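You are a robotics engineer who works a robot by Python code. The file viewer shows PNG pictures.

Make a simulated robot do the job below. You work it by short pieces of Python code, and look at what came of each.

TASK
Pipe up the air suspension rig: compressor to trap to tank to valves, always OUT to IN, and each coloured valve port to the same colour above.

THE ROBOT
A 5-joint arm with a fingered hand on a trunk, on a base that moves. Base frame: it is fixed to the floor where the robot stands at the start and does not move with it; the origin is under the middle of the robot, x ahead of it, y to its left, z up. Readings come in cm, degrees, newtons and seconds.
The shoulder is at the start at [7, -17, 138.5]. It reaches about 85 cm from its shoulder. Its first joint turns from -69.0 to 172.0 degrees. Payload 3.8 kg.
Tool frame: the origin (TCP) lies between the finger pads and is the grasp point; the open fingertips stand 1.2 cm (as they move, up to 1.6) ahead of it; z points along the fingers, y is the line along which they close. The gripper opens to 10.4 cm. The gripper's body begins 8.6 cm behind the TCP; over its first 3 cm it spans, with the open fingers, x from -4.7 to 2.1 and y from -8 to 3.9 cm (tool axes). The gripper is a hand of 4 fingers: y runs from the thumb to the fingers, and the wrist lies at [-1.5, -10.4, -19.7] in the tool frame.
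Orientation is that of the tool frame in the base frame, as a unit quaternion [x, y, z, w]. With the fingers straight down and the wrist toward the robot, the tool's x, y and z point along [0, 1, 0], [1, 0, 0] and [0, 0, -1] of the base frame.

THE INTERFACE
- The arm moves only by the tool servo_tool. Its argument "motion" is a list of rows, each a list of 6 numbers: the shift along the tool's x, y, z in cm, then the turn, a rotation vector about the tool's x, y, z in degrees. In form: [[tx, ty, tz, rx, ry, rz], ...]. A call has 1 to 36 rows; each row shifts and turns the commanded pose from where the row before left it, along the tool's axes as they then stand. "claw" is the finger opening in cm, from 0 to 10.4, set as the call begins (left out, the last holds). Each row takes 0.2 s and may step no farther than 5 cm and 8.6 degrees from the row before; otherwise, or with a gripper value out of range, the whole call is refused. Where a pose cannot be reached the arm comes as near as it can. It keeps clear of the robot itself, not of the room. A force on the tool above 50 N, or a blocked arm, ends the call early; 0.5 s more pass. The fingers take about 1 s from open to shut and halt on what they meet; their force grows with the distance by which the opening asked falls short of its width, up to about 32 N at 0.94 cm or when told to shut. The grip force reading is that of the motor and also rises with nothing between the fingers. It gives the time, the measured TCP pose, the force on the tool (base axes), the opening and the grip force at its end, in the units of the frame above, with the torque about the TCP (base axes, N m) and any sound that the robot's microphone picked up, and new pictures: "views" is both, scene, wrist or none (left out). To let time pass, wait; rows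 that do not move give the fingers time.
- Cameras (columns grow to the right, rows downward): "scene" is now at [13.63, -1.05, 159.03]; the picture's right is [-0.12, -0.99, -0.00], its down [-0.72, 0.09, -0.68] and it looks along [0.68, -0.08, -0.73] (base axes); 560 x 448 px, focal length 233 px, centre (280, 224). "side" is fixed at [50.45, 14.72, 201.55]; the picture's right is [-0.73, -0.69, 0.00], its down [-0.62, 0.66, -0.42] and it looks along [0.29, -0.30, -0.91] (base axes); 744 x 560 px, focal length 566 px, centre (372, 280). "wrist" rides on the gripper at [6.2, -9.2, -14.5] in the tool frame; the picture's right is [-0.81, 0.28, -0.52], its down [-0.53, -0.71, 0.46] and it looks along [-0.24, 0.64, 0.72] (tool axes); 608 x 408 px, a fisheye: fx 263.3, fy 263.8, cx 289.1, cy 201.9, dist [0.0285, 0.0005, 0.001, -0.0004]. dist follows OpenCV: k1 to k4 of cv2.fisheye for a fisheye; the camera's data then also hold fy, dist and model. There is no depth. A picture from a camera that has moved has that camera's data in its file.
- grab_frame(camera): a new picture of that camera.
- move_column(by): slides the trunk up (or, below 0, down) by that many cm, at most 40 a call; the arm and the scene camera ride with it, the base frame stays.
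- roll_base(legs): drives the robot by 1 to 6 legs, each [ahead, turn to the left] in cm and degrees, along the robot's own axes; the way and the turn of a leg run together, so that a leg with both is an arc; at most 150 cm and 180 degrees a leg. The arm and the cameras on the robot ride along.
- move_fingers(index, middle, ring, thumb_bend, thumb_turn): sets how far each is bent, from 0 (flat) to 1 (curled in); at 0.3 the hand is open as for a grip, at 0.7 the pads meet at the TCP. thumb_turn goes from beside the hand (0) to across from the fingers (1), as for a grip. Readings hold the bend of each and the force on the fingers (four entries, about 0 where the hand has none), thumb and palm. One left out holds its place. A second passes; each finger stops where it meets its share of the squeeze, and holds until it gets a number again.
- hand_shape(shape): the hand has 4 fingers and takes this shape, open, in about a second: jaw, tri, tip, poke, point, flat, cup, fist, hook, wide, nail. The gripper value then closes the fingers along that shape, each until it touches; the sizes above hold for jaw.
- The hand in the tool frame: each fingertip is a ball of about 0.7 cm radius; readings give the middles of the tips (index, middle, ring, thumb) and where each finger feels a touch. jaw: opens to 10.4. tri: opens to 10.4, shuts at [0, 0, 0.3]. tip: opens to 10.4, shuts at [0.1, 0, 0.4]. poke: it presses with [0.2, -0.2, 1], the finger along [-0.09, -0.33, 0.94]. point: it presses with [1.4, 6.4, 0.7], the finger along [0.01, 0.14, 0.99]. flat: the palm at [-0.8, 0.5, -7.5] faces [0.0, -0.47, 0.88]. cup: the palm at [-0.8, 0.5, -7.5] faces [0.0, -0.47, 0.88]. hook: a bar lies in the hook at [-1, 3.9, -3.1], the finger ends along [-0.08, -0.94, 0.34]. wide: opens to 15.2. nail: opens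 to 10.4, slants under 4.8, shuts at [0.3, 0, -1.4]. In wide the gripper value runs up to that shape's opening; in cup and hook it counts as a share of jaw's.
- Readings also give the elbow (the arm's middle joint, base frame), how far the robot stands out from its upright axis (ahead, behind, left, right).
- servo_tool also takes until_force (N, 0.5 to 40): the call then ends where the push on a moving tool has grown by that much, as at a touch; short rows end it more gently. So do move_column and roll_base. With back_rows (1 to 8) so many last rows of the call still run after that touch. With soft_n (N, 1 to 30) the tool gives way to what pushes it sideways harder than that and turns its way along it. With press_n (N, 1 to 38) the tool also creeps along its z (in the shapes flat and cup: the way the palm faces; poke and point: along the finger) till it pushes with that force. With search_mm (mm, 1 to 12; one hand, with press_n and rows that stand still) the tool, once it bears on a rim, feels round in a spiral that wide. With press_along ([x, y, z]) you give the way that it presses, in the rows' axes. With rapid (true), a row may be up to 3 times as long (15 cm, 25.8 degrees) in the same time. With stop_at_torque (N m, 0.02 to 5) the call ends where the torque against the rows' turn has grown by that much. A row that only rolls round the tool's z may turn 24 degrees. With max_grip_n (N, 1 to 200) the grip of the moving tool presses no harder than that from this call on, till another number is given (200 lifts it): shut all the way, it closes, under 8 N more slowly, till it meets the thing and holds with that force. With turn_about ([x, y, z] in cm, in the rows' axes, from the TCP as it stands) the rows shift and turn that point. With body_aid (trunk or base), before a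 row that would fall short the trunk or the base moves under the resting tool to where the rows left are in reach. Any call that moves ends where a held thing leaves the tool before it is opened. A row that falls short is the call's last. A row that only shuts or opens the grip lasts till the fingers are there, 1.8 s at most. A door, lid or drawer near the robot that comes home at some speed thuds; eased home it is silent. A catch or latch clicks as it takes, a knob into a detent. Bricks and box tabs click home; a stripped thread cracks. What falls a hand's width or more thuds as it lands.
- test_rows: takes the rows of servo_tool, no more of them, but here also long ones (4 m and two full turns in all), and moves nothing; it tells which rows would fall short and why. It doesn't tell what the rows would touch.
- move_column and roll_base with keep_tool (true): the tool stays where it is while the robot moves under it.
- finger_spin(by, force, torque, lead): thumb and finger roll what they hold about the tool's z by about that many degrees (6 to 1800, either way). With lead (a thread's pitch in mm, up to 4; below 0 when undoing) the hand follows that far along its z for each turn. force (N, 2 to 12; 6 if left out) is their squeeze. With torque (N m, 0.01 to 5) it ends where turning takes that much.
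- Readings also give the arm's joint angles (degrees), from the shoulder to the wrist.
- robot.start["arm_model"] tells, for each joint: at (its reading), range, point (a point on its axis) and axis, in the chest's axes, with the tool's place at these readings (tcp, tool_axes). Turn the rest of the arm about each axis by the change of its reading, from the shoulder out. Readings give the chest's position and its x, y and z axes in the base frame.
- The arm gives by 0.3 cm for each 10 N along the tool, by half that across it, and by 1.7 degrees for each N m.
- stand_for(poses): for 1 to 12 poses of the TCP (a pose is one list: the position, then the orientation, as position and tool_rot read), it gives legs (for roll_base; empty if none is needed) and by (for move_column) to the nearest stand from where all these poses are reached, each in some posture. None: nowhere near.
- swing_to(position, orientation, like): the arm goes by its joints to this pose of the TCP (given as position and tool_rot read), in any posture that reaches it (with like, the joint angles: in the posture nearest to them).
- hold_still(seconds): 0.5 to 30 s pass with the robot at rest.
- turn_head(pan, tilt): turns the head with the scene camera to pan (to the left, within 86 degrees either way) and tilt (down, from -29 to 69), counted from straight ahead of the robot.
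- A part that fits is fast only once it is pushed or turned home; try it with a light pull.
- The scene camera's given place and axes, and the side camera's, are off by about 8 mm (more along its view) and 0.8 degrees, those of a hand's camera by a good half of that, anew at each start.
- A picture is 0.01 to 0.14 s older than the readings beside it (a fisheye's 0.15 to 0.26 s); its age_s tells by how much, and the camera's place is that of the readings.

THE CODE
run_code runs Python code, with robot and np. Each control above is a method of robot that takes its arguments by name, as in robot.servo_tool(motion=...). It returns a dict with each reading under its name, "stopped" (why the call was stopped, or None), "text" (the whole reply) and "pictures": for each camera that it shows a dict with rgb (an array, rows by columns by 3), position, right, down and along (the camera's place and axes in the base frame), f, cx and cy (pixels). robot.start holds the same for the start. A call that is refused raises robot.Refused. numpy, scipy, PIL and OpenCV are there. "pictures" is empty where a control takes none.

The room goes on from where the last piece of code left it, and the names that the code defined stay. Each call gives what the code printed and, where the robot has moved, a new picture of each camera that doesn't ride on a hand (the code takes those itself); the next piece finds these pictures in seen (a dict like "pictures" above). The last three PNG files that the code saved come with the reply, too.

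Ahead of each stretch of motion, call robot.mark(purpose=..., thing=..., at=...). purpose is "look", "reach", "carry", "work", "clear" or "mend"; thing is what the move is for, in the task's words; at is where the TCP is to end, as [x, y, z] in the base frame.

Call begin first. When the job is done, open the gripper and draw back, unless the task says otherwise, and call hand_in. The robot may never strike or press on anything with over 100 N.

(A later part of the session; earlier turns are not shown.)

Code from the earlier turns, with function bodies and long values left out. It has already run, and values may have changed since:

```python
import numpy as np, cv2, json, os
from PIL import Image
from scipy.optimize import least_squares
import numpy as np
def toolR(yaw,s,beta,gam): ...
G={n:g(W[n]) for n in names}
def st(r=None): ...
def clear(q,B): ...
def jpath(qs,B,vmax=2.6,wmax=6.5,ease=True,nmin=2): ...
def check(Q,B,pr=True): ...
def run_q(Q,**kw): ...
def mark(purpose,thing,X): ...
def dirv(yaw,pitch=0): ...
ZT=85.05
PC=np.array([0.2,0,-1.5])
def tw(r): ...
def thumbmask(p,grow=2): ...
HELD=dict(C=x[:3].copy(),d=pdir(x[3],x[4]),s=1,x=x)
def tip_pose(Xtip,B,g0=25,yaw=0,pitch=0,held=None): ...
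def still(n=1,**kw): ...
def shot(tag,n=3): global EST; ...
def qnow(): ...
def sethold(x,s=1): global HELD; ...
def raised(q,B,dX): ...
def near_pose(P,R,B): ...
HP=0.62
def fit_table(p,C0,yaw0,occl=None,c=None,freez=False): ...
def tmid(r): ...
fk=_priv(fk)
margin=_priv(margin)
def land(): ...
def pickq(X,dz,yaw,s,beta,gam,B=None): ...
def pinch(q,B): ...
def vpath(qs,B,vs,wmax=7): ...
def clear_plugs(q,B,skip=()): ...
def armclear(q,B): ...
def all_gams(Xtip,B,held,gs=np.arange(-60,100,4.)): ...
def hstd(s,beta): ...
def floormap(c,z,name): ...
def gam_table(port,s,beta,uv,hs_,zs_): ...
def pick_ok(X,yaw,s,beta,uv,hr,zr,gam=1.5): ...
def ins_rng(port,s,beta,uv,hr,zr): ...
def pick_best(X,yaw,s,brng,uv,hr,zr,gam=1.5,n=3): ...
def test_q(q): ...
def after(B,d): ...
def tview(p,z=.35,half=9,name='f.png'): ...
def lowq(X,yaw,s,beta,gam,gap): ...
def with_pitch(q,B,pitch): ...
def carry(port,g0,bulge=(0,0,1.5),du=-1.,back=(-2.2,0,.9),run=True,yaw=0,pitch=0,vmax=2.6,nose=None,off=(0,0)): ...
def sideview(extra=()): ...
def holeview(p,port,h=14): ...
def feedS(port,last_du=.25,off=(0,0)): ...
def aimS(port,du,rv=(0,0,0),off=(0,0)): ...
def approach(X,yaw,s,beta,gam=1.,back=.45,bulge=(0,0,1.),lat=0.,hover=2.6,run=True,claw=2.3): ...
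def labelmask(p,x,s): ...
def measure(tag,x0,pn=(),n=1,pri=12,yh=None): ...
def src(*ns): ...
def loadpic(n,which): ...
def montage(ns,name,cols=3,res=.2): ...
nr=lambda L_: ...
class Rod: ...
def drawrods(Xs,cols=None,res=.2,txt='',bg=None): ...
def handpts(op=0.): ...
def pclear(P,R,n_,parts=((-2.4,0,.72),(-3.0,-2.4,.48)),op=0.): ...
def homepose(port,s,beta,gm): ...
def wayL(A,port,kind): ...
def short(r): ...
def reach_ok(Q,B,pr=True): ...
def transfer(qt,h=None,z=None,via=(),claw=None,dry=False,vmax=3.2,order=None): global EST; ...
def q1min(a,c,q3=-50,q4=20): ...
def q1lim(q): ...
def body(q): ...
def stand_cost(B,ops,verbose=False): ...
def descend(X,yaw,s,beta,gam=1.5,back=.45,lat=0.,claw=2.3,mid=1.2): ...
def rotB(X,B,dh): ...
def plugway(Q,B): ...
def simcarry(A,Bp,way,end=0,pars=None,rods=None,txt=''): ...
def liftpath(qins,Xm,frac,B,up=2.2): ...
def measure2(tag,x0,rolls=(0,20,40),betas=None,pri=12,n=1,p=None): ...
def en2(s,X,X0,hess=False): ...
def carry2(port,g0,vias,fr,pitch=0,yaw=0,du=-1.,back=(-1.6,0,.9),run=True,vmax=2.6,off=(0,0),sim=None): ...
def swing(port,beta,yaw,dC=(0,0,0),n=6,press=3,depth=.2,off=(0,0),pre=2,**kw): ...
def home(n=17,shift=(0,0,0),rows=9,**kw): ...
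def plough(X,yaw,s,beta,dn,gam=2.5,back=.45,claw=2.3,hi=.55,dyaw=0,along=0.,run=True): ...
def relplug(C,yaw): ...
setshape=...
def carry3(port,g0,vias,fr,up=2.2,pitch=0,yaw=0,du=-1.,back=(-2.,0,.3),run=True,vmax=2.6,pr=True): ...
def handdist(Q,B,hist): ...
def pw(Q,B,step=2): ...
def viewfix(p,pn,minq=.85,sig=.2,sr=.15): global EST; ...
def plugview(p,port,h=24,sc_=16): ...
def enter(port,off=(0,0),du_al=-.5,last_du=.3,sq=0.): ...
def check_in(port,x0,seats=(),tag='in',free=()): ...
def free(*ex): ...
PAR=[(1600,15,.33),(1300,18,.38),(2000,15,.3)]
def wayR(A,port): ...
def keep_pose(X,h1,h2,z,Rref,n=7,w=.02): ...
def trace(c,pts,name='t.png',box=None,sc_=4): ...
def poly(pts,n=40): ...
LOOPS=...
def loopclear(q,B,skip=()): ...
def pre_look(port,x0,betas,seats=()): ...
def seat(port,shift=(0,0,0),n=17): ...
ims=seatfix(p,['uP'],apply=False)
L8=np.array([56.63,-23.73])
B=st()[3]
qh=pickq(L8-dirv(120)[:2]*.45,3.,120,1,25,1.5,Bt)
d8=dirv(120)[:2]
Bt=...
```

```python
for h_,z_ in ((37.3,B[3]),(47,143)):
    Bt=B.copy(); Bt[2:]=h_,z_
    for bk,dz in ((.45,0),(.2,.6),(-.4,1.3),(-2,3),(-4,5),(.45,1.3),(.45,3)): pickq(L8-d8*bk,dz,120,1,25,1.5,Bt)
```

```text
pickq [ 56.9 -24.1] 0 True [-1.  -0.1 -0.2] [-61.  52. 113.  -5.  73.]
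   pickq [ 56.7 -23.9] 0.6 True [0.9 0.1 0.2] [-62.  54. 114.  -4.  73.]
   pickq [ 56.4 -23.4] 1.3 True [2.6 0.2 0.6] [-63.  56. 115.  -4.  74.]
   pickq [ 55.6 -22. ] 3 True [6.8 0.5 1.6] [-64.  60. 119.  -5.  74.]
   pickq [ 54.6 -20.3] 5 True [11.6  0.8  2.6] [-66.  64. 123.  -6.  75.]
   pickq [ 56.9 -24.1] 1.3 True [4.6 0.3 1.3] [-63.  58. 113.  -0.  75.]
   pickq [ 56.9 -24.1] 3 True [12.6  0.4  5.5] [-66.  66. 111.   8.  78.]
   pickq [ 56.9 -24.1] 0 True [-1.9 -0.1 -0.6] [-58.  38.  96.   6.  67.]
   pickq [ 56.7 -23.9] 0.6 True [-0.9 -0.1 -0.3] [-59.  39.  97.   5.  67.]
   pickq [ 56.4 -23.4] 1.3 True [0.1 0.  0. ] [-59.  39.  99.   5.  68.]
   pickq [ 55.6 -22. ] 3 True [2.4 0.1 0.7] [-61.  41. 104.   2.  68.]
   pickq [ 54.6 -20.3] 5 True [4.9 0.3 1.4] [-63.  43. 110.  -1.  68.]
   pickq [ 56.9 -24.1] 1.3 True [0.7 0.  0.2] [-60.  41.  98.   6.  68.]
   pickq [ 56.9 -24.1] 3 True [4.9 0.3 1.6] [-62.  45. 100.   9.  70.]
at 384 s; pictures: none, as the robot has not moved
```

```python
def vias_(q0,qt,B,Xs,fr):
    out=[]
    for X_,f in zip(Xs,fr):
        q=q0+(qt-q0)*f
        for k in range(2): q=raised(q,B,np.array(X_)-pinch(q,B))
        out.append(q)
    return out
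B=st()[3]; q0=qnow(); Bt=B.copy(); Bt[2]=37.2; qh=pickq(L8+d8*2,3.,120,1,25,1.5,Bt)
Q=jpath([q0,qh],B,vmax=3.4,wmax=7); print([loopclear(q,B)[0] for q in Q]); check(Q,B)
via=[q0+(qh-q0)*f for f in (.2,.5)]; via=[raised(q,B,np.array([0,0,max(0,zz-pinch(q,B)[2])])) for q,zz in zip(via,(103,96))]
Q=jpath([q0]+via+[qh],B,vmax=3.4,wmax=7); print([loopclear(q,B)[0] for q in Q]); transfer(qh,37.2,None,via=via,dry=True,vmax=3.4)
```

```text
pickq [ 55.6 -22. ] 3.0 True [6.4 0.4 1.5] [-64.  59. 119.  -5.  74.]
[3.8, 2.1, 0.2, -0.4, 0.5, 2.2, 4.1, 6.0, 8.1, 9.5, 11.1, 12.7, 14.2, 15.7, 17.1, 18.2, 19.0, 19.6, 20.1, 20.7, 21.3, 21.9, 22.7, 23.3, 23.7, 24.0, 24.4, 24.6, 24.7]
rows 29 minclear (-0.72, 2, 0) at 15 margin 1.6
 tcp [[86.5, -54.1, 103.2], [78.1, -59.8, 95.8], [67.5, -64.1, 89.5], [57.7, -65.3, 85.7], [50.2, -62.9, 84.0], [44.2, -56.6, 83.9], [38.8, -48.4, 85.4], [35.3, -42.8, 87.5]] [ 35.27 -42.78  87.47]
[4.3, 3.5, 3.3, 3.9, 4.9, 6.0, 7.5, 9.3, 11.2, 13.0, 14.5, 15.4, 16.2, 16.9, 17.3, 17.5, 17.5, 17.5, 17.6, 17.9, 18.5, 19.1, 20.0, 21.1, 22.0, 22.6, 23.3, 24.0, 24.5, 24.7]
arm: rows 30 minclear (4.31, 2, 0) at 22 margin 1.6
 tcp [[86.4, -54.2, 104.0], [77.8, -59.9, 103.4], [67.4, -64.5, 100.8], [58.7, -66.1, 97.4], [52.7, -63.1, 93.4], [47.1, -56.3, 89.2], [41.1, -49.0, 87.1], [35.7, -43.2, 87.4]] [ 35.27 -42.78  87.47]
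base 52.8 (3.24, 2, 0)
at 384 s; pictures: scene, side
```

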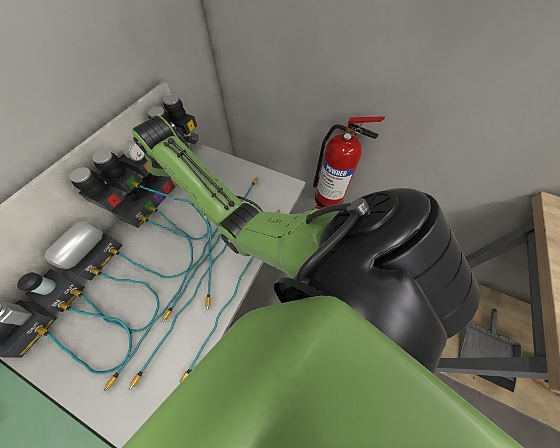

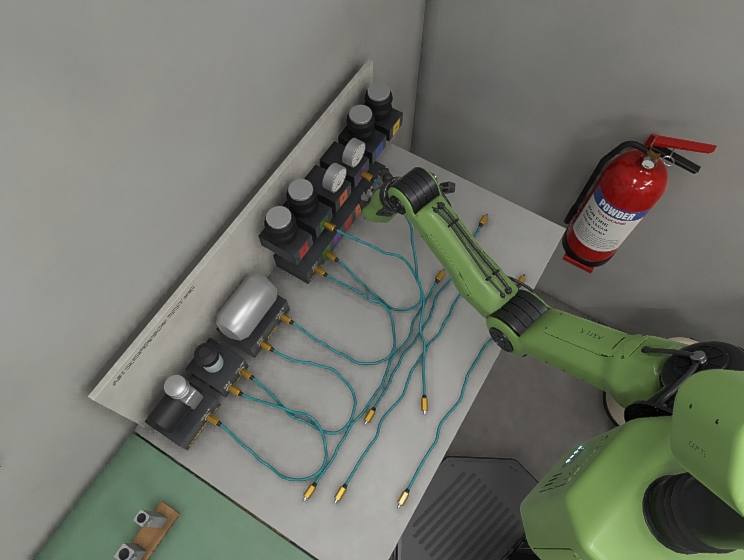

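```python
mark('reach','hose plug for the purple valve port',np.r_[L8,ZT])
r=transfer(qh,37.2,None,via=via,claw=2.3,vmax=3.4)
p=shot('preL8',2); Ct,yt,img=fit_table(p,np.r_[L8,ZT+HP],120,occl=thumbmask(p)); Image.fromarray(img).save('h.png')
Image.fromarray(p['rgb']).resize((1216,816),Image.LANCZOS).save('w.png')
for bk,dz in ((.45,0),(.2,.6),(-.4,1.3)): pickq(L8-d8*bk,dz,120,1,25,1.5)
```

```text
arm: rows 30 minclear (4.31, 2, 0) at 22 margin 1.6
 tcp [[86.4, -54.2, 104.0], [77.8, -59.9, 103.4], [67.4, -64.5, 100.8], [58.7, -66.1, 97.4], [52.7, -63.1, 93.4], [47.1, -56.3, 89.2], [41.1, -49.0, 87.1], [35.7, -43.2, 87.4]] [ 35.27 -42.78  87.47]
base 52.8 (3.24, 2, 0)
t=391.2 stop=None P=[ 35.22 -43.26  87.34] q=[-64.2  59.5 117.3  -2.9  74.6] B=[ 23.98 -12.05 -15.61 136.16] F=[-0.   0.4 -0.2] w=2.18 gf=0.1 {"joints allow a turn about the tool's z of": [20.0, 0.0]}
   err [-0.05 -0.48 -0.13] [ 0.4  -0.46  0.26]
t=394.0 stop=None P=[ 55.76 -21.81  87.36] q=[-64.2  59.7 117.4  -2.9  74.7] B=[ 23.99 -12.07  37.66 136.16] F=[ 1.  -0.3 -0.1] w=2.18 gf=0.0 
table plug [ 56.79 -23.94  85.67] yaw 124.3  cost/n 3.03
   pickq [ 56.9 -24.1] 0 True [-0.3 -0.  -0.1] [-62.  52. 113.  -4.  73.]
   pickq [ 56.7 -23.9] 0.6 True [1.7 0.1 0.4] [-62.  54. 113.  -3.  73.]
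   pickq [ 56.4 -23.4] 1.3 True [3.4 0.2 0.9] [-63.  56. 115.  -3.  74.]
at 394 s; pictures: scene, side, h.png, w.png
```

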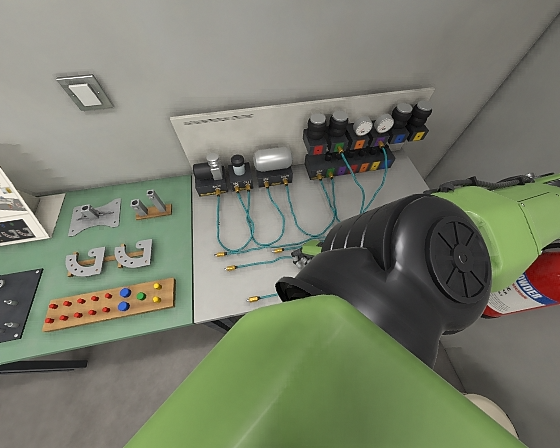

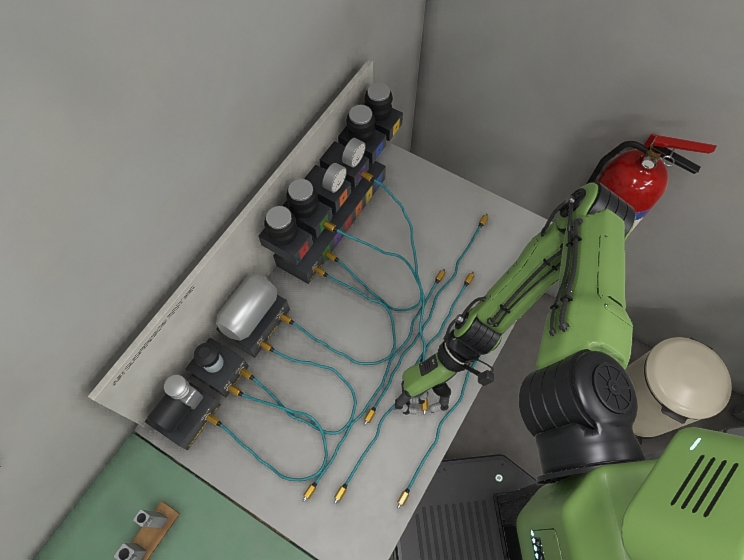

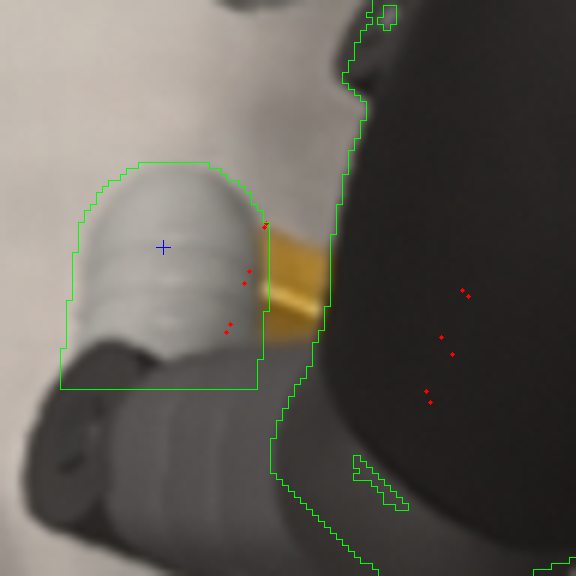

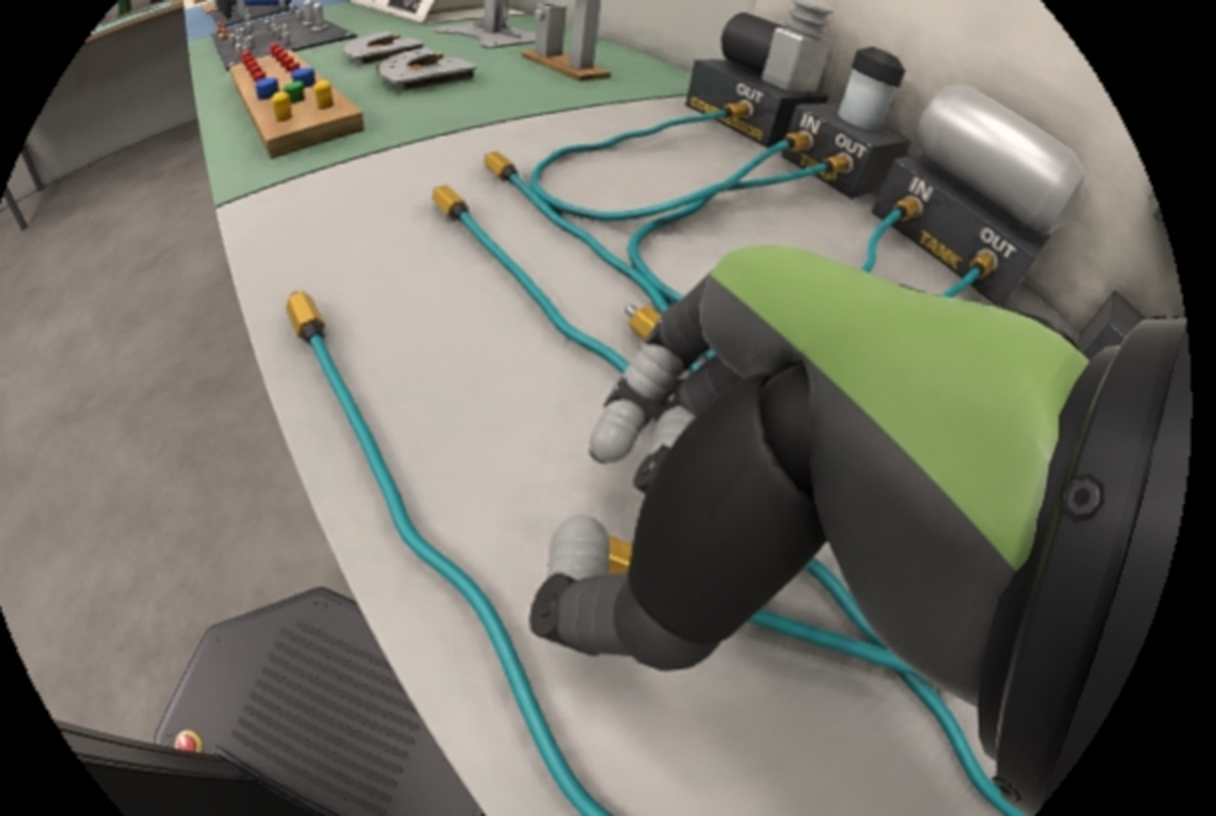

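```python
def descend2(X,yaw,s,beta,steps,gam=1.5,lat=0.,claw=None):
    B=st()[3]; d=dirv(yaw)[:2]; n=np.array([-d[1],d[0]])
    qs=[pickq(np.array(X[:2])-d*bk+n*lat,dz,yaw,s,beta,gam) for bk,dz in steps]
    Q=vpath([qnow()]+qs,B,np.linspace(1.1,.35,len(qs)+1)); m=check(Q,B); assert m>.1 and reach_ok(Q,B)
    r=run_q(Q,**({} if claw is None else {'claw':claw})); assert not short(r) and not r['stopped']; return land()
L8=np.array([56.65,-23.78]); r=descend2(L8,120.5,1,25,((-.3,1.4),(.3,.6),(.5,.15)))
p=shot('L8down',1); C2,y2,img=fit_table(p,np.r_[L8,ZT+HP],120,occl=thumbmask(p)); Image.fromarray(img).save('h.png'); relplug(C2,y2)
```

```text
pickq [ 56.5 -23.5] 1.4 True [3.9 0.3 1. ] [-63.  57. 114.  -2.  74.]
   pickq [ 56.8 -24. ] 0.6 True [1.6 0.1 0.4] [-63.  55. 113.  -3.  73.]
   pickq [ 56.9 -24.2] 0.15 True [0.1 0.  0. ] [-62.  53. 112.  -3.  73.]
rows 5 minclear (0.41, 2, 0) at 4 margin 2.0
 tcp [[55.9, -22.4, 86.7], [56.1, -23.0, 86.1], [56.3, -23.4, 85.5], [56.5, -23.7, 85.0], [56.6, -23.8, 84.6]] [ 56.64 -23.84  84.61]
t=395.4 stop=None P=[ 56.77 -23.93  84.49] q=[-61.8  52.7 111.8  -2.4  72.6] B=[ 23.98 -12.05  37.59 136.16] F=[-0.2  0.2 -0.5] w=2.18 gf=0.0 {"joints allow a turn about the tool's z of": [0.0, 0.0]}
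   err [ 0.13 -0.09 -0.12] [ 0.25 -0.11 -0.04]
t=396.2 stop=None P=[ 56.67 -24.09  84.51] q=[-61.8  52.9 111.7  -2.2  72.7] B=[ 24.01 -12.05  37.6  136.15] F=[0.2 0.1 0.2] w=2.18 gf=0.0 {'mean force': [-0.43, -0.42, -0.24], 'out of reach, approached as far as the arm can': "row 3 (row 3: the arm can't take that pose from this posture; short by 0.0 cm and 0.0 degrees)", "joints allow a turn about the tool's z of": [0.0, 0.0]}
   touch w [] balls [array([ 58.45, -23.36,  85.81]), array([ 55.37, -25.45,  85.93])] ff [0.1, 0.0, 0.0, 0.1, 0.0, 0.1]
   torque [-0.01 -0.02 -0.04]
table plug [ 56.48 -23.79  85.67] yaw 121.4  cost/n 0.59
   pinch behind centre 0.65 lat -0.1 hand yaw -59.4 ball z [np.float64(85.76), np.float64(85.88)]
at 396 s; pictures: scene, side, h.png
```

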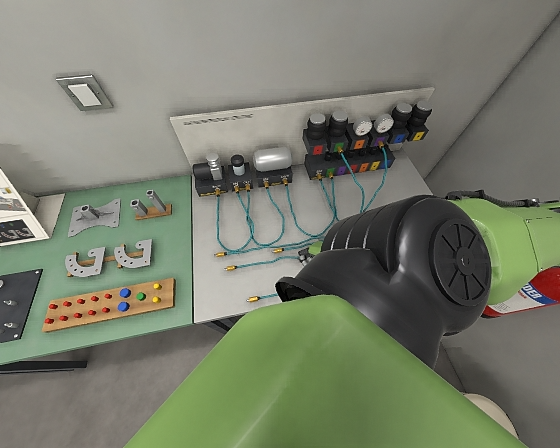

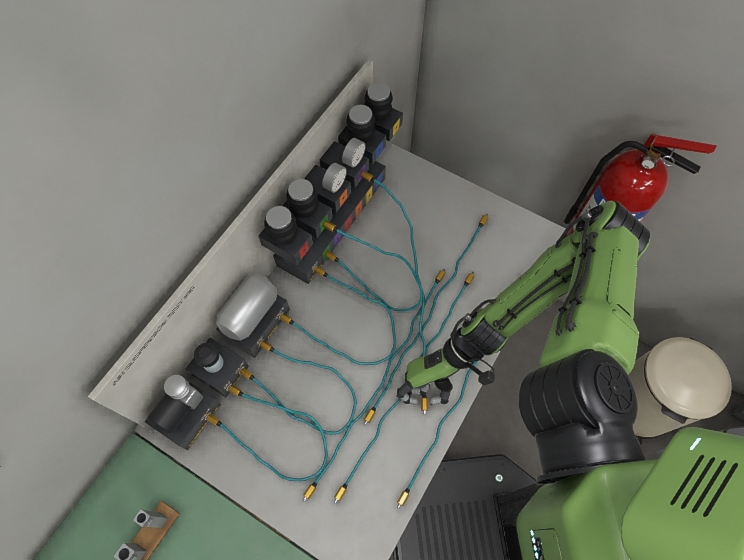

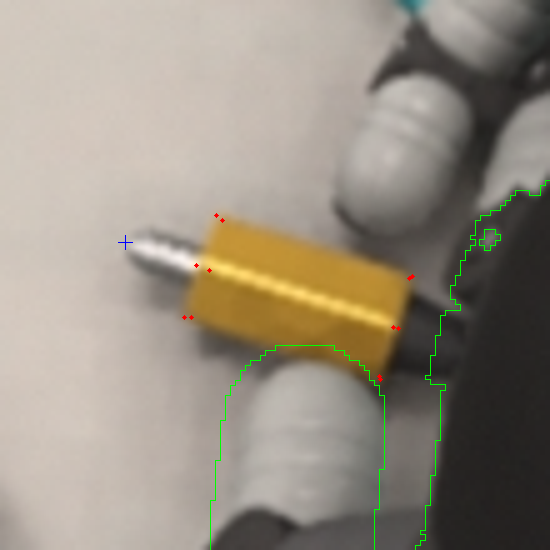

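```python
B=st()[3]; Xn=pinch(qnow(),B); dzn=Xn[2]-ZT-.85; print(Xn,dzn)
qe=pickq(Xn[:2]+dirv(121)[:2]*.17,dzn-.08,121,1,25,1.5)
r=run_q([qnow()*.4+qe*.6,qe]); tw(r)
mark('carry','hose plug to the purple valve port',G['lP']-[1,0,0])
r=still(5,claw=0,max_grip_n=200); tw(r)
x,img,p=measure2('L8grip',[.7,-.1,-.9,24,0,0],rolls=(0,)); Image.fromarray(img).save('h.png')
```

```text
[ 56.94 -24.35  85.91] 0.0094202591986573
   pickq [ 56.9 -24.2] -0.0705797408013427 True [-1.2 -0.1 -0.3] [-62.  52. 112.  -4.  72.]
t=397.1 stop=None P=[ 56.57 -23.8   84.46] q=[-61.4  51.6 112.4  -3.9  71.9] B=[ 23.96 -12.06  37.59 136.16] F=[ 0.3 -0.5  4.1] w=2.24 gf=0.0 {'touch': [[-0.31, 2.13, -0.86], None, None, [-0.14, -2.11, -0.72]], "joints allow a turn about the tool's z of": [0.0, 0.0]}
   err [-0.04  0.04  0.08] [ 0.13 -0.26 -0.13]
   touch w [array([ 58.75, -23.29,  85.07]), None, None, array([ 54.96, -25.21,  85.1 ])] balls [array([ 58.3 , -23.22,  85.77]), array([ 55.24, -25.12,  85.88])] ff [3.1, 0.1, 0.0, 0.0, 1.2, 0.0]
t=398.6 stop=None P=[ 56.56 -23.84  84.44] q=[-61.5  51.7 112.4  -3.9  72. ] B=[ 23.99 -12.04  37.6  136.16] F=[-0.5 -0.6  0.2] w=0.83 gf=14.5 {'mean force': [0.54, 0.02, 1.83], 'touch': [[0.39, 0.72, -1.24], None, None, [0.25, -0.7, -1.62]], "joints allow a turn about the tool's z of": [0.0, 0.0]}
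   touch w [array([ 57.29, -23.61,  85.71]), None, None, array([ 56.2 , -24.56,  86.03])] balls [array([ 57.63, -23.48,  85.9 ]), array([ 55.73, -24.79,  86.06])] ff [11.6, 0.0, 0.0, 0.1, 11.6, 0.0]
    L8grip 4.64 [  0.99  -0.56  -1.81   8.66 -11.1    4.38] tip [ 3.11 -0.98 -1.48]
   tip [ 54.7  -22.26  87.06] S [ 54.86 -22.44  86.99] dir [-0.63  0.73  0.27] tmid [ 0.32  0.01 -1.43]
at 399 s; pictures: scene, side, h.png
```

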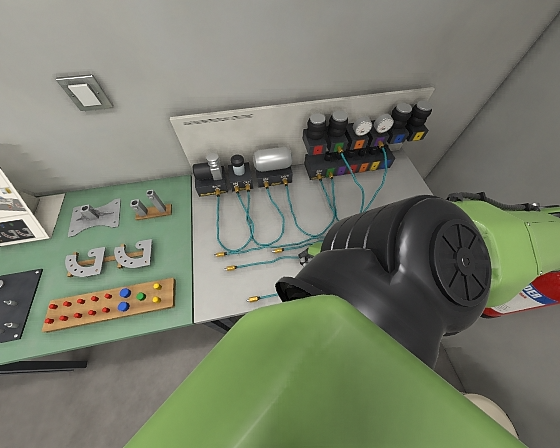

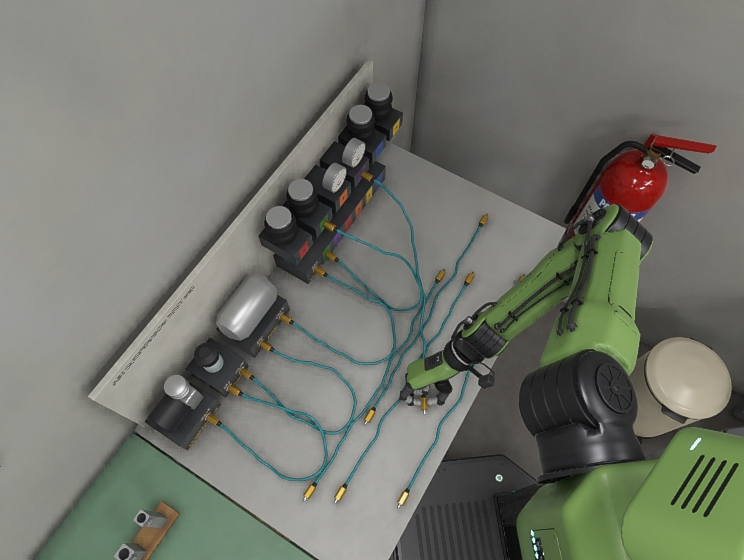

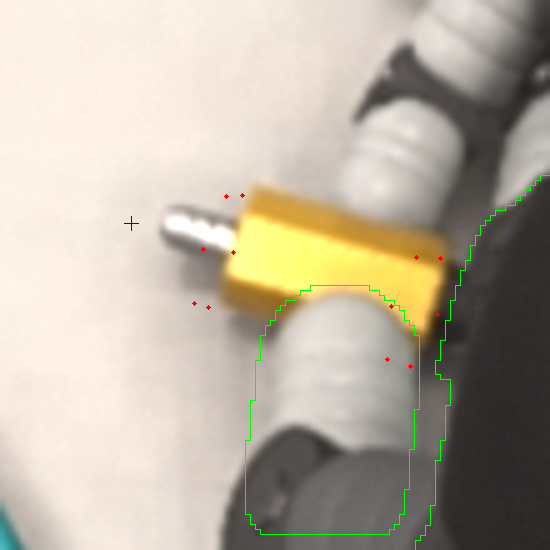

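```python
sethold([.55,-.05,-1.,15,0,30],1); B=st()[3]; q0=qnow()
def poseq(X,yaw,lean,gam,B,s=1):
    R=toolR(yaw,s,lean,gam); return near_pose(np.array(X,float)-R@PC,R,B)
def ypg(q,B):
    R=fk(q,B)[1]; d=R@HELD['d']; return [round(np.degrees(np.arctan2(d[1],d[0]))),round(np.degrees(np.arcsin(d[2]))),round(np.degrees(np.arcsin(-R[2,1])))]
def tether(pts,port,pa):
    a=Rod((0,0),(0,53),*pa); setshape(a,np.array(pts,float)); a.clamp(1,G[port]-[1.2,0,0],[1,0,0]); return a
def rodstats(a,hist):
    out=[]
    for X in hist:
        e=np.diff(X,axis=0); n=np.linalg.norm(e,axis=1); t=e/n[:,None]; ang=np.degrees(np.arccos(np.clip((t[1:]*t[:-1]).sum(1),-1,1))); out.append((round(float(ang[:3].max())),round(float((n.max()-a.l)*a.ks))))
    return out
RP=tether([[56.6,-23.8,85.7],[62,-33,85.9],[68,-42,86],[74,-48.5,88],[79,-53,93],[84,-55.8,98.3],[91.2,-56.7,100]],'uP',PAR[0]); RP.clamp(0,[56.6,-23.8,85.7],dirv(120)); RP.step().step()
B2=B.copy(); B2[2]=-1; o=tip_pose(G['lP']+[-1,0,0],B2,24,0,8); print(o['gam'],o['q'])
for XA,ya in (((73,-21,106),75),((76,-19,106),70)):
    qA=poseq(XA,ya,20,8,B); q1=pickq(L8+[0,.6],2.,124,1,25,1.5); q2=vias_(q1,qA,B,[(60,-22,98)],[.4])[0]
    Q1=vpath([q0,q1,q2,qA],B,[.6,1.3,2.6,1.2]); print(qA.round(0),[ypg(q,B) for q in Q1[::3]],margin(qA),min(margin(q) for q in Q1),min(body(q) for q in Q1),reach_ok(Q1,B))
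    w=pw(Q1,B)+[plugway([qA],B+[0,0,dh,0])[0] for dh in np.linspace(0,B2[2]-B[2],6)[1:]]; print(np.round(w[-1]))
    rs,im=simcarry(None,None,w,rods=[RP],pars=PAR[:1]); print(rodstats(rs[0],rs[0].hist[::5])); hs_=rs[0].hist
    ims.append(drawrods(hs_[::9]+[rs[0].X],[(0,0,255)]*len(hs_[::9])+[(255,0,0)]))
    print('   G gap',[float(np.linalg.norm(X[:,None]-LOOPS['G'][None],axis=-1).min().round(1)) for X in hs_[::4]])
Image.fromarray(cv2.resize(np.hstack(ims[-2:]),None,fx=1.5,fy=1.5)).save('a.png')
```

```text
23.409555554041503 [ 35.33  14.34  50.21 -64.55  91.5 ]
   pickq [ 56.6 -23.2] 2.0 True [2.8 0.2 0.8] [-64.  59. 115.  -2.  74.]
   TEST would fall short: row 11, 12, 15, 18, 20 (row 11: joint 1, 3 at its end (1 is at the shoulder); short by 1.2 cm and 4.0 degrees; another posture of the arm reaches the last pose; with body_aid the robot looks for a place from which the rows are in reach)
fingertips at the last pose, as now bent (base frame): [[74.7, -0.3, 103.0], [73.4, -3.1, 106.1], [73.0, -5.0, 106.0], [72.5, -0.4, 103.2]]
[-49.  90. 142. -65. 145.] [[122, 10, 1], [128, 11, 3], [121, 2, 10], [109, -9, 12], [91, -8, 8], [83, 1, 5], [78, 8, 3]] 2.022147705046592 -4.913491656544437 47.28431321083994 False
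[ 60. -44. 103.  38.  12.]
    [([91.2, -56.8, 100.0], 0)]
[(3, 25), (1, 42), (7, 23), (13, 13), (12, 16), (11, 19), (9, 21), (10, 16), (12, 9), (12, 7), (13, 8), (14, 10), (15, 12), (18, 16)]
   G gap [0.9, 2.4, 3.9, 3.0, 1.7, 2.0, 2.5, 2.8, 3.2, 3.6, 2.8, 0.9, 2.2, 4.7, 7.2, 9.4, 10.7]
   pickq [ 56.6 -23.2] 2.0 True [2.8 0.2 0.8] [-64.  59. 115.  -2.  74.]
   TEST would fall short: row 11, 12, 17, 20, 23 (row 11: joint 3 at its end (1 is at the shoulder); short by 0.5 cm and 2.0 degrees; another posture of the arm reaches the last pose; with body_aid the robot looks for a place from which the rows are in reach)
fingertips at the last pose, as now bent (base frame): [[78.0, 0.3, 104.3], [76.4, -2.6, 107.2], [75.9, -4.4, 107.0], [75.8, 0.4, 104.4]]
[-45.  90. 139. -65. 148.] [[122, 10, 1], [128, 11, 2], [121, 3, 10], [110, -7, 12], [92, -9, 9], [82, 1, 5], [77, 7, 2], [74, 12, 0]] 4.927352417885004 -4.891629636256084 47.19886133815653 False
[ 62. -47. 104.  34.  15.]
    [([91.2, -56.8, 100.0], 0)]
[(1, 27), (1, 43), (8, 23), (13, 12), (12, 16), (11, 18), (10, 20), (9, 20), (10, 14), (12, 10), (12, 8), (13, 7), (13, 9), (14, 11), (16, 13)]
   G gap [0.8, 2.5, 3.9, 2.8, 1.4, 2.0, 2.5, 2.9, 3.3, 3.7, 4.3, 3.8, 2.1, 1.1, 3.1, 5.7, 8.3, 10.5]
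at 399 s; pictures: scene, side, a.png
```

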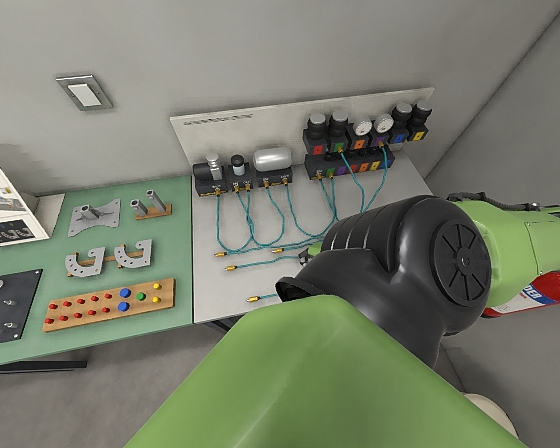

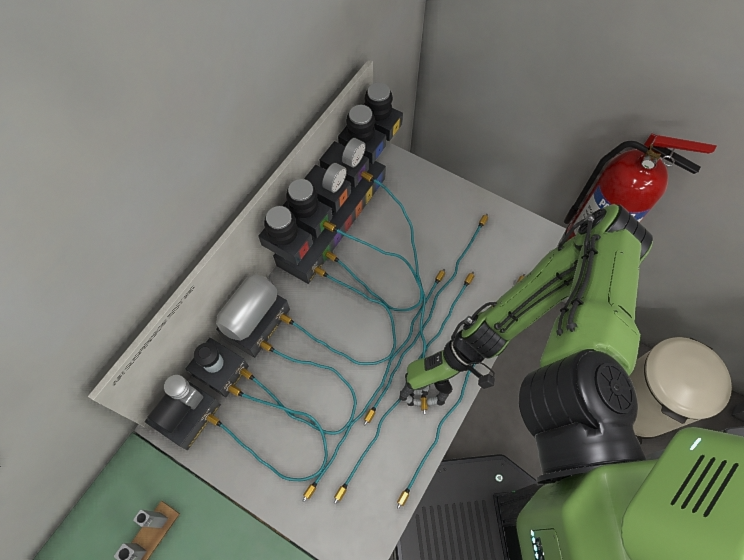

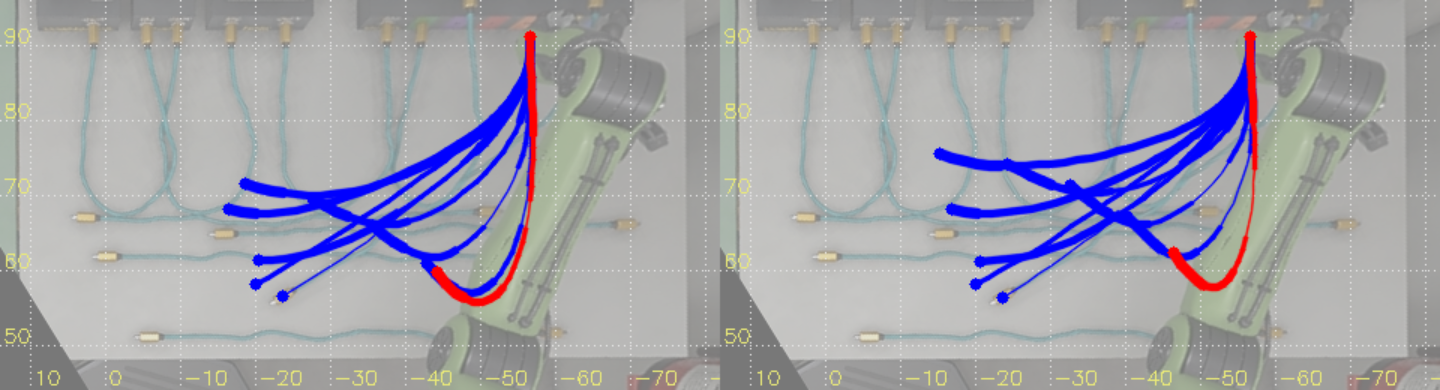

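```python
QLO=np.array([-66,-23,2,-115,-172.]); QHI=np.array([170,147,144,115,172.])
def comfy(X,B,yaw,pitch,qref,gam=None,wy=.06,wp=.06):
    X=np.array(X,float)
    def res(z):
        P2,R2=fk(z,B)[:2]; d=R2@HELD['d']; m=np.minimum(z-QLO,QHI-z); dy=(np.degrees(np.arctan2(d[1],d[0]))-yaw+180)%360-180
        return np.r_[(P2+R2@PC-X)*3,dy*wy,(np.degrees(np.arcsin(d[2]))-pitch)*wp,np.maximum(0,10-m)*.4,max(0,4-body(z))*.5,(z-qref)*.004,0 if gam is None else (np.degrees(np.arcsin(-R2[2,1]))-gam)*.03]
    return least_squares(res,qref).x
B2[2]=3; o=tip_pose(G['lP']+[-1,0,0],B2,22,0,8); print(o['gam'],o['q']); ims=[]
for XA,ya in (((74,-24,103),62),((72,-22,101),65)):
    qA=comfy(XA,B,ya,10,np.array([-25,45,120,-60,95.])); q1=pickq(L8+[0,.6],2.,124,1,25,1.5); q2=comfy((62,-23,96),B,98,8,(q1+qA)/2)
    Q1=vpath([q0,q1,q2,qA],B,[.6,1.3,2.6,1.2]); print(qA.round(0),pinch(qA,B),[ypg(q,B) for q in Q1[::3]],min(margin(q) for q in Q1),min(body(q) for q in Q1),reach_ok(Q1,B))
    vq=[comfy(X_,B2,y_,10,qA+(o['q']-qA)*f) for X_,y_,f in (((74,-51,104),12,.35),((84,-50,100),3,.7),((86.5,-48.5,91.5),0,.9))]
    Q2=vpath([qA]+vq+[o['q']],B2,[.9,2.4,2.2,1.3,.5]); print([ypg(q,B2) for q in Q2[::3]],'loop',[loopclear(q,B2,skip='P')[0] for q in Q2[::2]],min(clear(q,B2) for q in Q2))
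    print('   turn loop',[loopclear(qA,B+[0,0,dh,0],skip='P')[0] for dh in np.linspace(0,B2[2]-B[2],8)])
    w=pw(Q1,B)+[plugway([qA],B+[0,0,dh,0])[0] for dh in np.linspace(0,B2[2]-B[2],6)[1:]]+pw(Q2,B2)
    rs,im=simcarry(None,None,w,rods=[RP],pars=PAR[:1]); print(rodstats(rs[0],rs[0].hist[::6])); hs_=rs[0].hist
    ims.append(drawrods(hs_[::12]+[rs[0].X],[(0,0,255)]*len(hs_[::12])+[(255,0,0)]))
    print('   G gap',[float(np.linalg.norm(X[:,None]-LOOPS['G'][None],axis=-1).min().round(1)) for X in hs_[::4]]); print(rs[0].X[::3].round(0).tolist())
Image.fromarray(cv2.resize(np.hstack(ims[-2:]),None,fx=1.5,fy=1.5)).save('a.png')
```

```text
20.785798272574542 [ 31.26  18.17  55.31 -66.41  94.84]
   pickq [ 56.6 -23.2] 2.0 True [2.8 0.2 0.8] [-64.  59. 115.  -2.  74.]
[-53.  90. 141. -86. 154.] [ 74.19 -24.   102.81] [[122, 10, 1], [127, 11, 2], [117, 4, 8], [102, -7, 9], [83, -11, 3], [68, -6, -4], [59, 3, -8]] 1.1093508100217946 47.35682320217681 True
[[22, 6, -9], [20, 7, -12], [16, 8, -12], [14, 9, -7], [9, 12, 1], [4, 11, 8], [1, 10, 14], [0, 10, 17], [0, 9, 19], [0, 8, 21]] loop [15.1, 14.9, 14.1, 12.3, 9.9, 7.6, 5.9, 4.5, 2.1, 2.0, 1.9, 0.4, -0.7, -1.7] (0.94, 2, 0)
   turn loop [16.3, 13.3, 10.8, 9.0, 8.6, 9.9, 12.3, 15.2]
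    [([91.2, -56.8, 100.0], 0)]
[(1, 26), (1, 49), (10, 15), (14, 7), (15, 5), (13, 7), (14, 6), (14, 8), (15, 10), (16, 13), (20, 18), (21, 19), (17, 15), (14, 13), (10, 12), (9, 11), (11, 12), (8, 10)]
   G gap [0.8, 2.8, 3.9, 2.8, 1.3, 0.8, 1.0, 1.9, 3.1, 1.2, 1.6, 4.2, 6.7, 9.3, 11.2, 11.8, 12.0, 12.3, 12.5, 11.2, 9.2, 7.3, 4.8, 2.7, 4.6, 7.0, 6.3]
[[89.0, -46.0, 87.0], [83.0, -46.0, 86.0], [78.0, -47.0, 86.0], [73.0, -50.0, 85.0], [70.0, -54.0, 86.0], [71.0, -59.0, 89.0], [74.0, -61.0, 93.0], [79.0, -60.0, 96.0], [84.0, -58.0, 99.0], [89.0, -57.0, 100.0]]
   pickq [ 56.6 -23.2] 2.0 True [2.8 0.2 0.8] [-64.  59. 115.  -2.  74.]
[-54.  89. 141. -76. 153.] [ 72.17 -21.97 100.79] [[122, 10, 1], [127, 11, 2], [116, 2, 8], [101, -8, 9], [81, -8, 3], [68, 1, 0]] 1.1190176382530694 47.41323184730884 True
[[27, 7, -2], [25, 8, -6], [22, 8, -10], [17, 8, -10], [13, 10, -4], [7, 13, 4], [3, 10, 11], [1, 10, 15], [0, 10, 17], [0, 9, 20]] loop [13.5, 13.4, 13.4, 12.9, 11.7, 9.5, 7.3, 5.8, 4.3, 2.0, 2.1, 1.8, 0.4, -0.7, -1.7] (0.94, 2, 0)
   turn loop [18.0, 14.9, 11.9, 9.6, 8.7, 8.8, 10.6, 13.5]
    [([91.2, -56.8, 100.0], 0)]
[(1, 26), (1, 43), (11, 13), (13, 8), (13, 8), (12, 8), (13, 8), (14, 10), (15, 13), (19, 17), (21, 20), (18, 15), (15, 13), (12, 12), (9, 12), (10, 10), (9, 11), (3, 6)]
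   G gap [0.8, 2.8, 3.3, 2.3, 1.4, 1.6, 2.5, 3.7, 1.7, 1.3, 3.7, 6.3, 8.9, 10.9, 11.6, 12.1, 12.5, 12.7, 11.1, 9.2, 7.3, 4.9, 2.6, 4.5, 7.0, 6.3]
[[89.0, -46.0, 87.0], [83.0, -46.0, 86.0], [78.0, -47.0, 86.0], [73.0, -50.0, 85.0], [70.0, -54.0, 86.0], [71.0, -59.0, 89.0], [74.0, -61.0, 93.0], [79.0, -60.0, 96.0], [84.0, -58.0, 99.0], [89.0, -57.0, 100.0]]
at 399 s; pictures: scene, side, a.png
```

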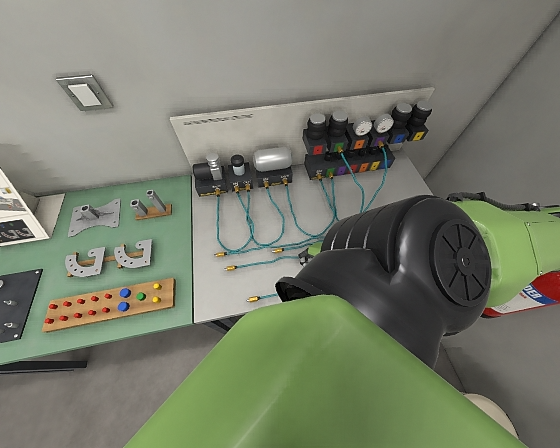

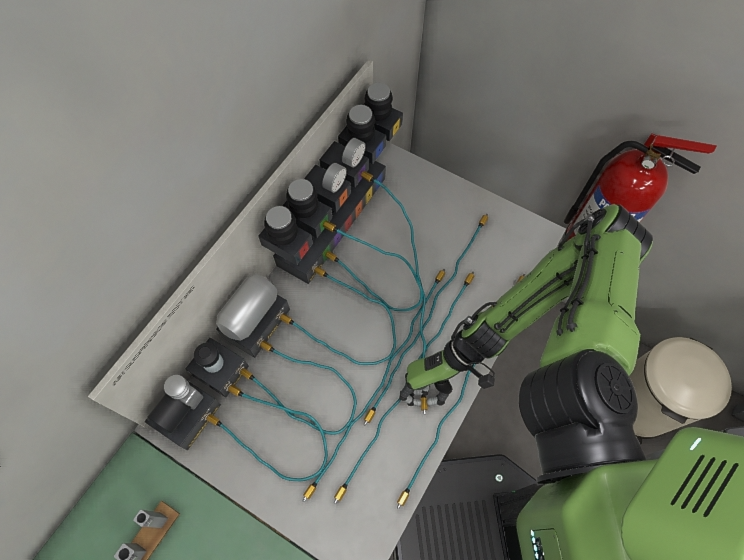

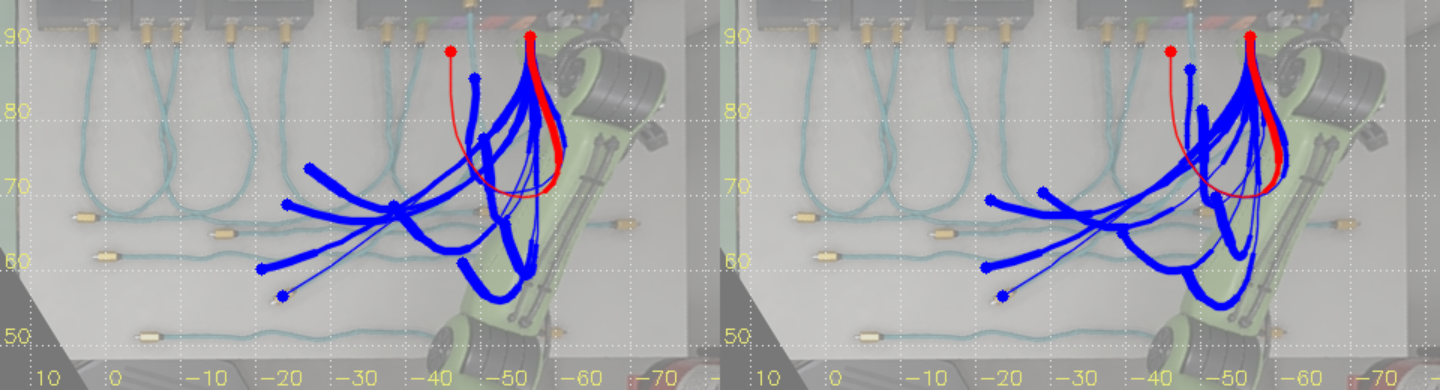

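```python
ims=[]
for XA,ya in (((66,-18,94),95),((70,-18,95),82)):
    qA=comfy(XA,B,ya,8,np.array([-40,45,125,-50,85.])); q1=pickq(L8+[0,.3],1.5,123,1,25,1.5); q2=comfy((60,-21.5,91),B,112,8,(q1+qA)/2)
    Q1=vpath([q0,q1,q2,qA],B,[.6,1.2,2.2,1.2]); print(qA.round(0),q2.round(0),pinch(qA,B),[ypg(q,B) for q in Q1[::3]],min(margin(q) for q in Q1),min(body(q) for q in Q1),reach_ok(Q1,B))
    vq=[comfy(X_,B2,y_,10,qA+(o['q']-qA)*f) for X_,y_,f in (((70,-50,100),25,.35),((83,-50.5,99),5,.7),((86.5,-48.5,91.5),0,.9))]
    Q2=vpath([qA]+vq+[o['q']],B2,[.9,2.4,2.2,1.3,.5]); print([ypg(q,B2) for q in Q2[::3]],'loop',[loopclear(q,B2,skip='P')[0] for q in Q2[::2]],min(clear(q,B2) for q in Q2),min(margin(q) for q in Q2))
    print('   turn loop',[loopclear(qA,B+[0,0,dh,0],skip='P')[0] for dh in np.linspace(0,B2[2]-B[2],8)])
    w=pw(Q1,B)+[plugway([qA],B+[0,0,dh,0])[0] for dh in np.linspace(0,B2[2]-B[2],6)[1:]]+pw(Q2,B2)
    rs,im=simcarry(None,None,w,rods=[RP],pars=PAR[:1]); print(rodstats(rs[0],rs[0].hist[::5])); hs_=rs[0].hist
    ims.append(drawrods(hs_[::11]+[rs[0].X],[(0,0,255)]*len(hs_[::11])+[(255,0,0)]))
    print('   G gap',[float(np.linalg.norm(X[:,None]-LOOPS['G'][None],axis=-1).min().round(1)) for X in hs_[::4]])
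Image.fromarray(cv2.resize(np.hstack(ims[-2:]),None,fx=1.5,fy=1.5)).save('a.png')
```

```text
pickq [ 56.6 -23.5] 1.5 True [2.1 0.1 0.6] [-63.  58. 115.  -2.  74.]
[-52.  65. 131. -43. 106.] [-56.  56. 134. -48.  81.] [ 66. -18.  94.] [[122, 10, 1], [121, 8, 3], [111, -3, 7], [100, 0, 5], [95, 8, 5]] 2.601578660894887 47.71556992329672 True
[[59, 7, 4], [53, 5, 1], [46, 4, -2], [37, 5, -6], [26, 9, -6], [16, 13, -3], [7, 12, 6], [2, 9, 13], [0, 10, 17], [0, 9, 19], [0, 8, 21]] loop [9.4, 8.7, 7.9, 7.3, 7.1, 6.7, 5.7, 4.8, 3.9, 2.9, 2.0, 2.4, 1.0, 0.0, -1.2, -2.1] (0.94, 2, 0) 12.73768600292135
   turn loop [18.6, 15.6, 13.2, 11.3, 9.9, 9.4, 8.8, 9.9]
    [([91.2, -56.8, 100.0], 0)]
[(3, 24), (3, 39), (8, 19), (7, 18), (8, 14), (10, 10), (11, 9), (12, 11), (14, 16), (16, 17), (16, 14), (14, 12), (12, 12), (10, 12), (8, 11), (8, 12), (10, 11), (9, 12), (4, 7)]
   G gap [0.9, 2.5, 1.9, 2.7, 3.3, 2.2, 1.0, 2.9, 5.5, 8.2, 10.4, 11.6, 11.2, 9.1, 7.7, 6.9, 6.5, 6.7, 7.3, 5.3, 4.4, 6.5, 7.0, 4.4]
   pickq [ 56.6 -23.5] 1.5 True [2.1 0.1 0.6] [-63.  58. 115.  -2.  74.]
[-43.  58. 131. -55. 107.] [-56.  56. 134. -48.  81.] [ 70. -18.  95.] [[122, 10, 1], [122, 9, 3], [112, -1, 7], [99, -4, 5], [89, 2, 3], [82, 8, 2]] 2.6172808230262206 47.59485287292117 True
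[[46, 7, 1], [41, 7, -2], [34, 7, -5], [24, 10, -6], [14, 13, -2], [5, 10, 8], [1, 10, 14], [0, 10, 17], [0, 9, 20]] loop [7.9, 7.3, 6.9, 6.6, 5.9, 5.0, 4.1, 3.1, 1.9, 2.3, 1.1, 0.1, -1.2, -2.1] (0.94, 2, 0) 12.640000889522923
   turn loop [18.1, 15.0, 12.5, 10.6, 8.7, 7.3, 6.6, 8.2]
    [([91.2, -56.8, 100.0], 0)]
[(1, 26), (3, 40), (9, 17), (9, 15), (8, 14), (10, 10), (11, 9), (11, 7), (11, 8), (13, 10), (17, 17), (14, 13), (12, 10), (10, 12), (8, 11), (8, 12), (9, 11), (9, 11), (5, 8)]
   G gap [0.8, 2.8, 2.0, 2.2, 2.7, 2.9, 2.2, 0.6, 2.0, 4.3, 6.9, 9.6, 11.0, 9.9, 8.1, 7.0, 6.5, 6.7, 7.4, 6.1, 4.3, 6.0, 7.7, 5.0]
at 399 s; pictures: scene, side, a.png
```

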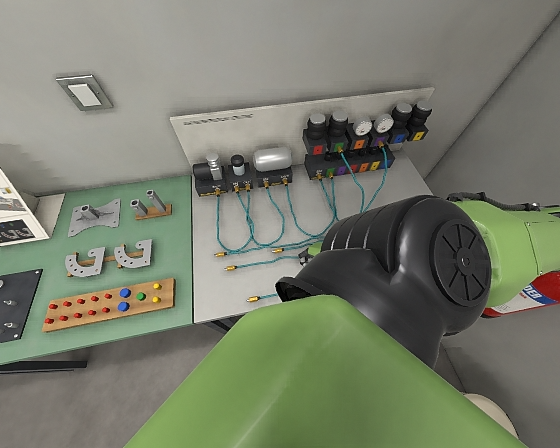

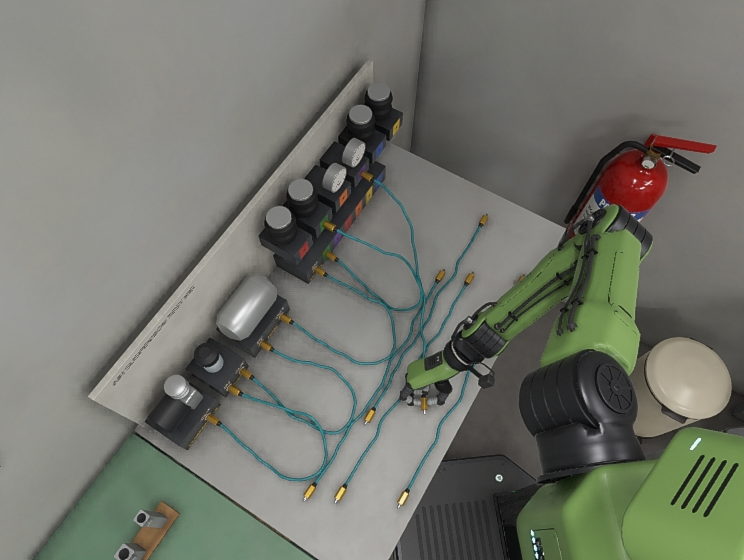

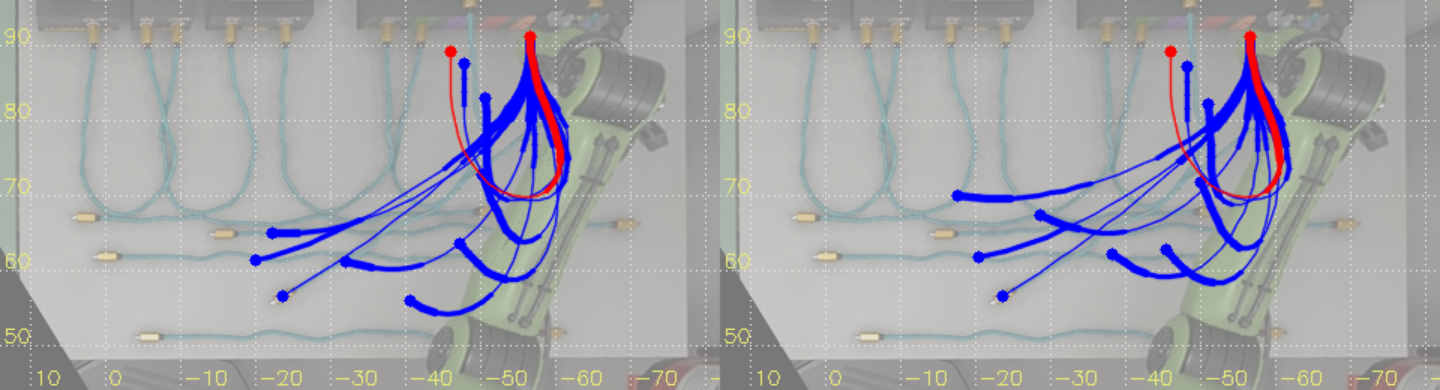

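```python
qA=comfy((65,-20,94),B,97,8,np.array([-40,45,125,-50,85.])); q1=pickq(L8+[0,.1],1.5,123,1,25,1.5); q2=comfy((59.5,-22.5,90.5),B,114,8,(q1+qA)/2)
Q1=vpath([q0,q1,q2,qA],B,[.5,1.1,2.,1.1]); print(qA.round(0),min(margin(q) for q in Q1)); assert reach_ok(Q1,B)
r=run_q(Q1); tw(r); assert not short(r) and not r['stopped'] and tmid(r) is not None
x,img,p=measure2('L8lift',[.55,-.05,-1.,15,0,30],betas=(8,20)); Image.fromarray(img).save('h.png')
```

```text
pickq [ 56.6 -23.7] 1.5 True [2.7 0.2 0.8] [-64.  58. 114.  -1.  74.]
[-56.  73. 134. -48. 111.] 2.513406866960146
t=402.1 stop=None P=[ 64.63 -19.92  92.55] q=[-56.3  72.9 133.4 -47.7 111.1] B=[ 23.98 -12.06  37.6  136.19] F=[ 0.1  1.  -0.2] w=0.83 gf=15.1 {'touch': [[0.38, 0.65, -1.36], None, None, [0.3, -0.71, -1.64]], "joints allow a turn about the tool's z of": [0.0, 0.0]}
   err [-0.14 -0.16  0.04] [-0.06  0.08  0.15]
   touch w [array([ 65.47, -19.88,  93.86]), None, None, array([ 64.18, -20.15,  94.29])] balls [array([ 65.84, -19.85,  93.86]), array([ 63.67, -20.2 ,  94.34])] ff [11.5, 0.0, 0.1, 0.0, 11.7, 0.0]
    L8lift 1.5 [ 0.61  0.   -1.21 17.6  -1.89 31.2 ] tip [ 2.7  -0.07 -0.55]
    L8lift 1.5 [ 0.6   0.01 -1.2  17.65 -1.98 30.61] tip [ 2.69 -0.06 -0.54]
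    L8lift 1.5 [ 0.6   0.02 -1.19 17.73 -1.93 30.64] tip [ 2.68 -0.05 -0.52]
    L8lift 1.51 [  0.59   0.02  -1.19  17.9   -1.74 -28.88] tip [ 2.68 -0.04 -0.52]
   tip [ 64.61 -17.39  93.8 ] S [ 64.64 -17.64  93.8 ] dir [-0.12  0.99 -0.01] tmid [ 0.34 -0.03 -1.5 ]
at 402 s; pictures: scene, side, h.png
```

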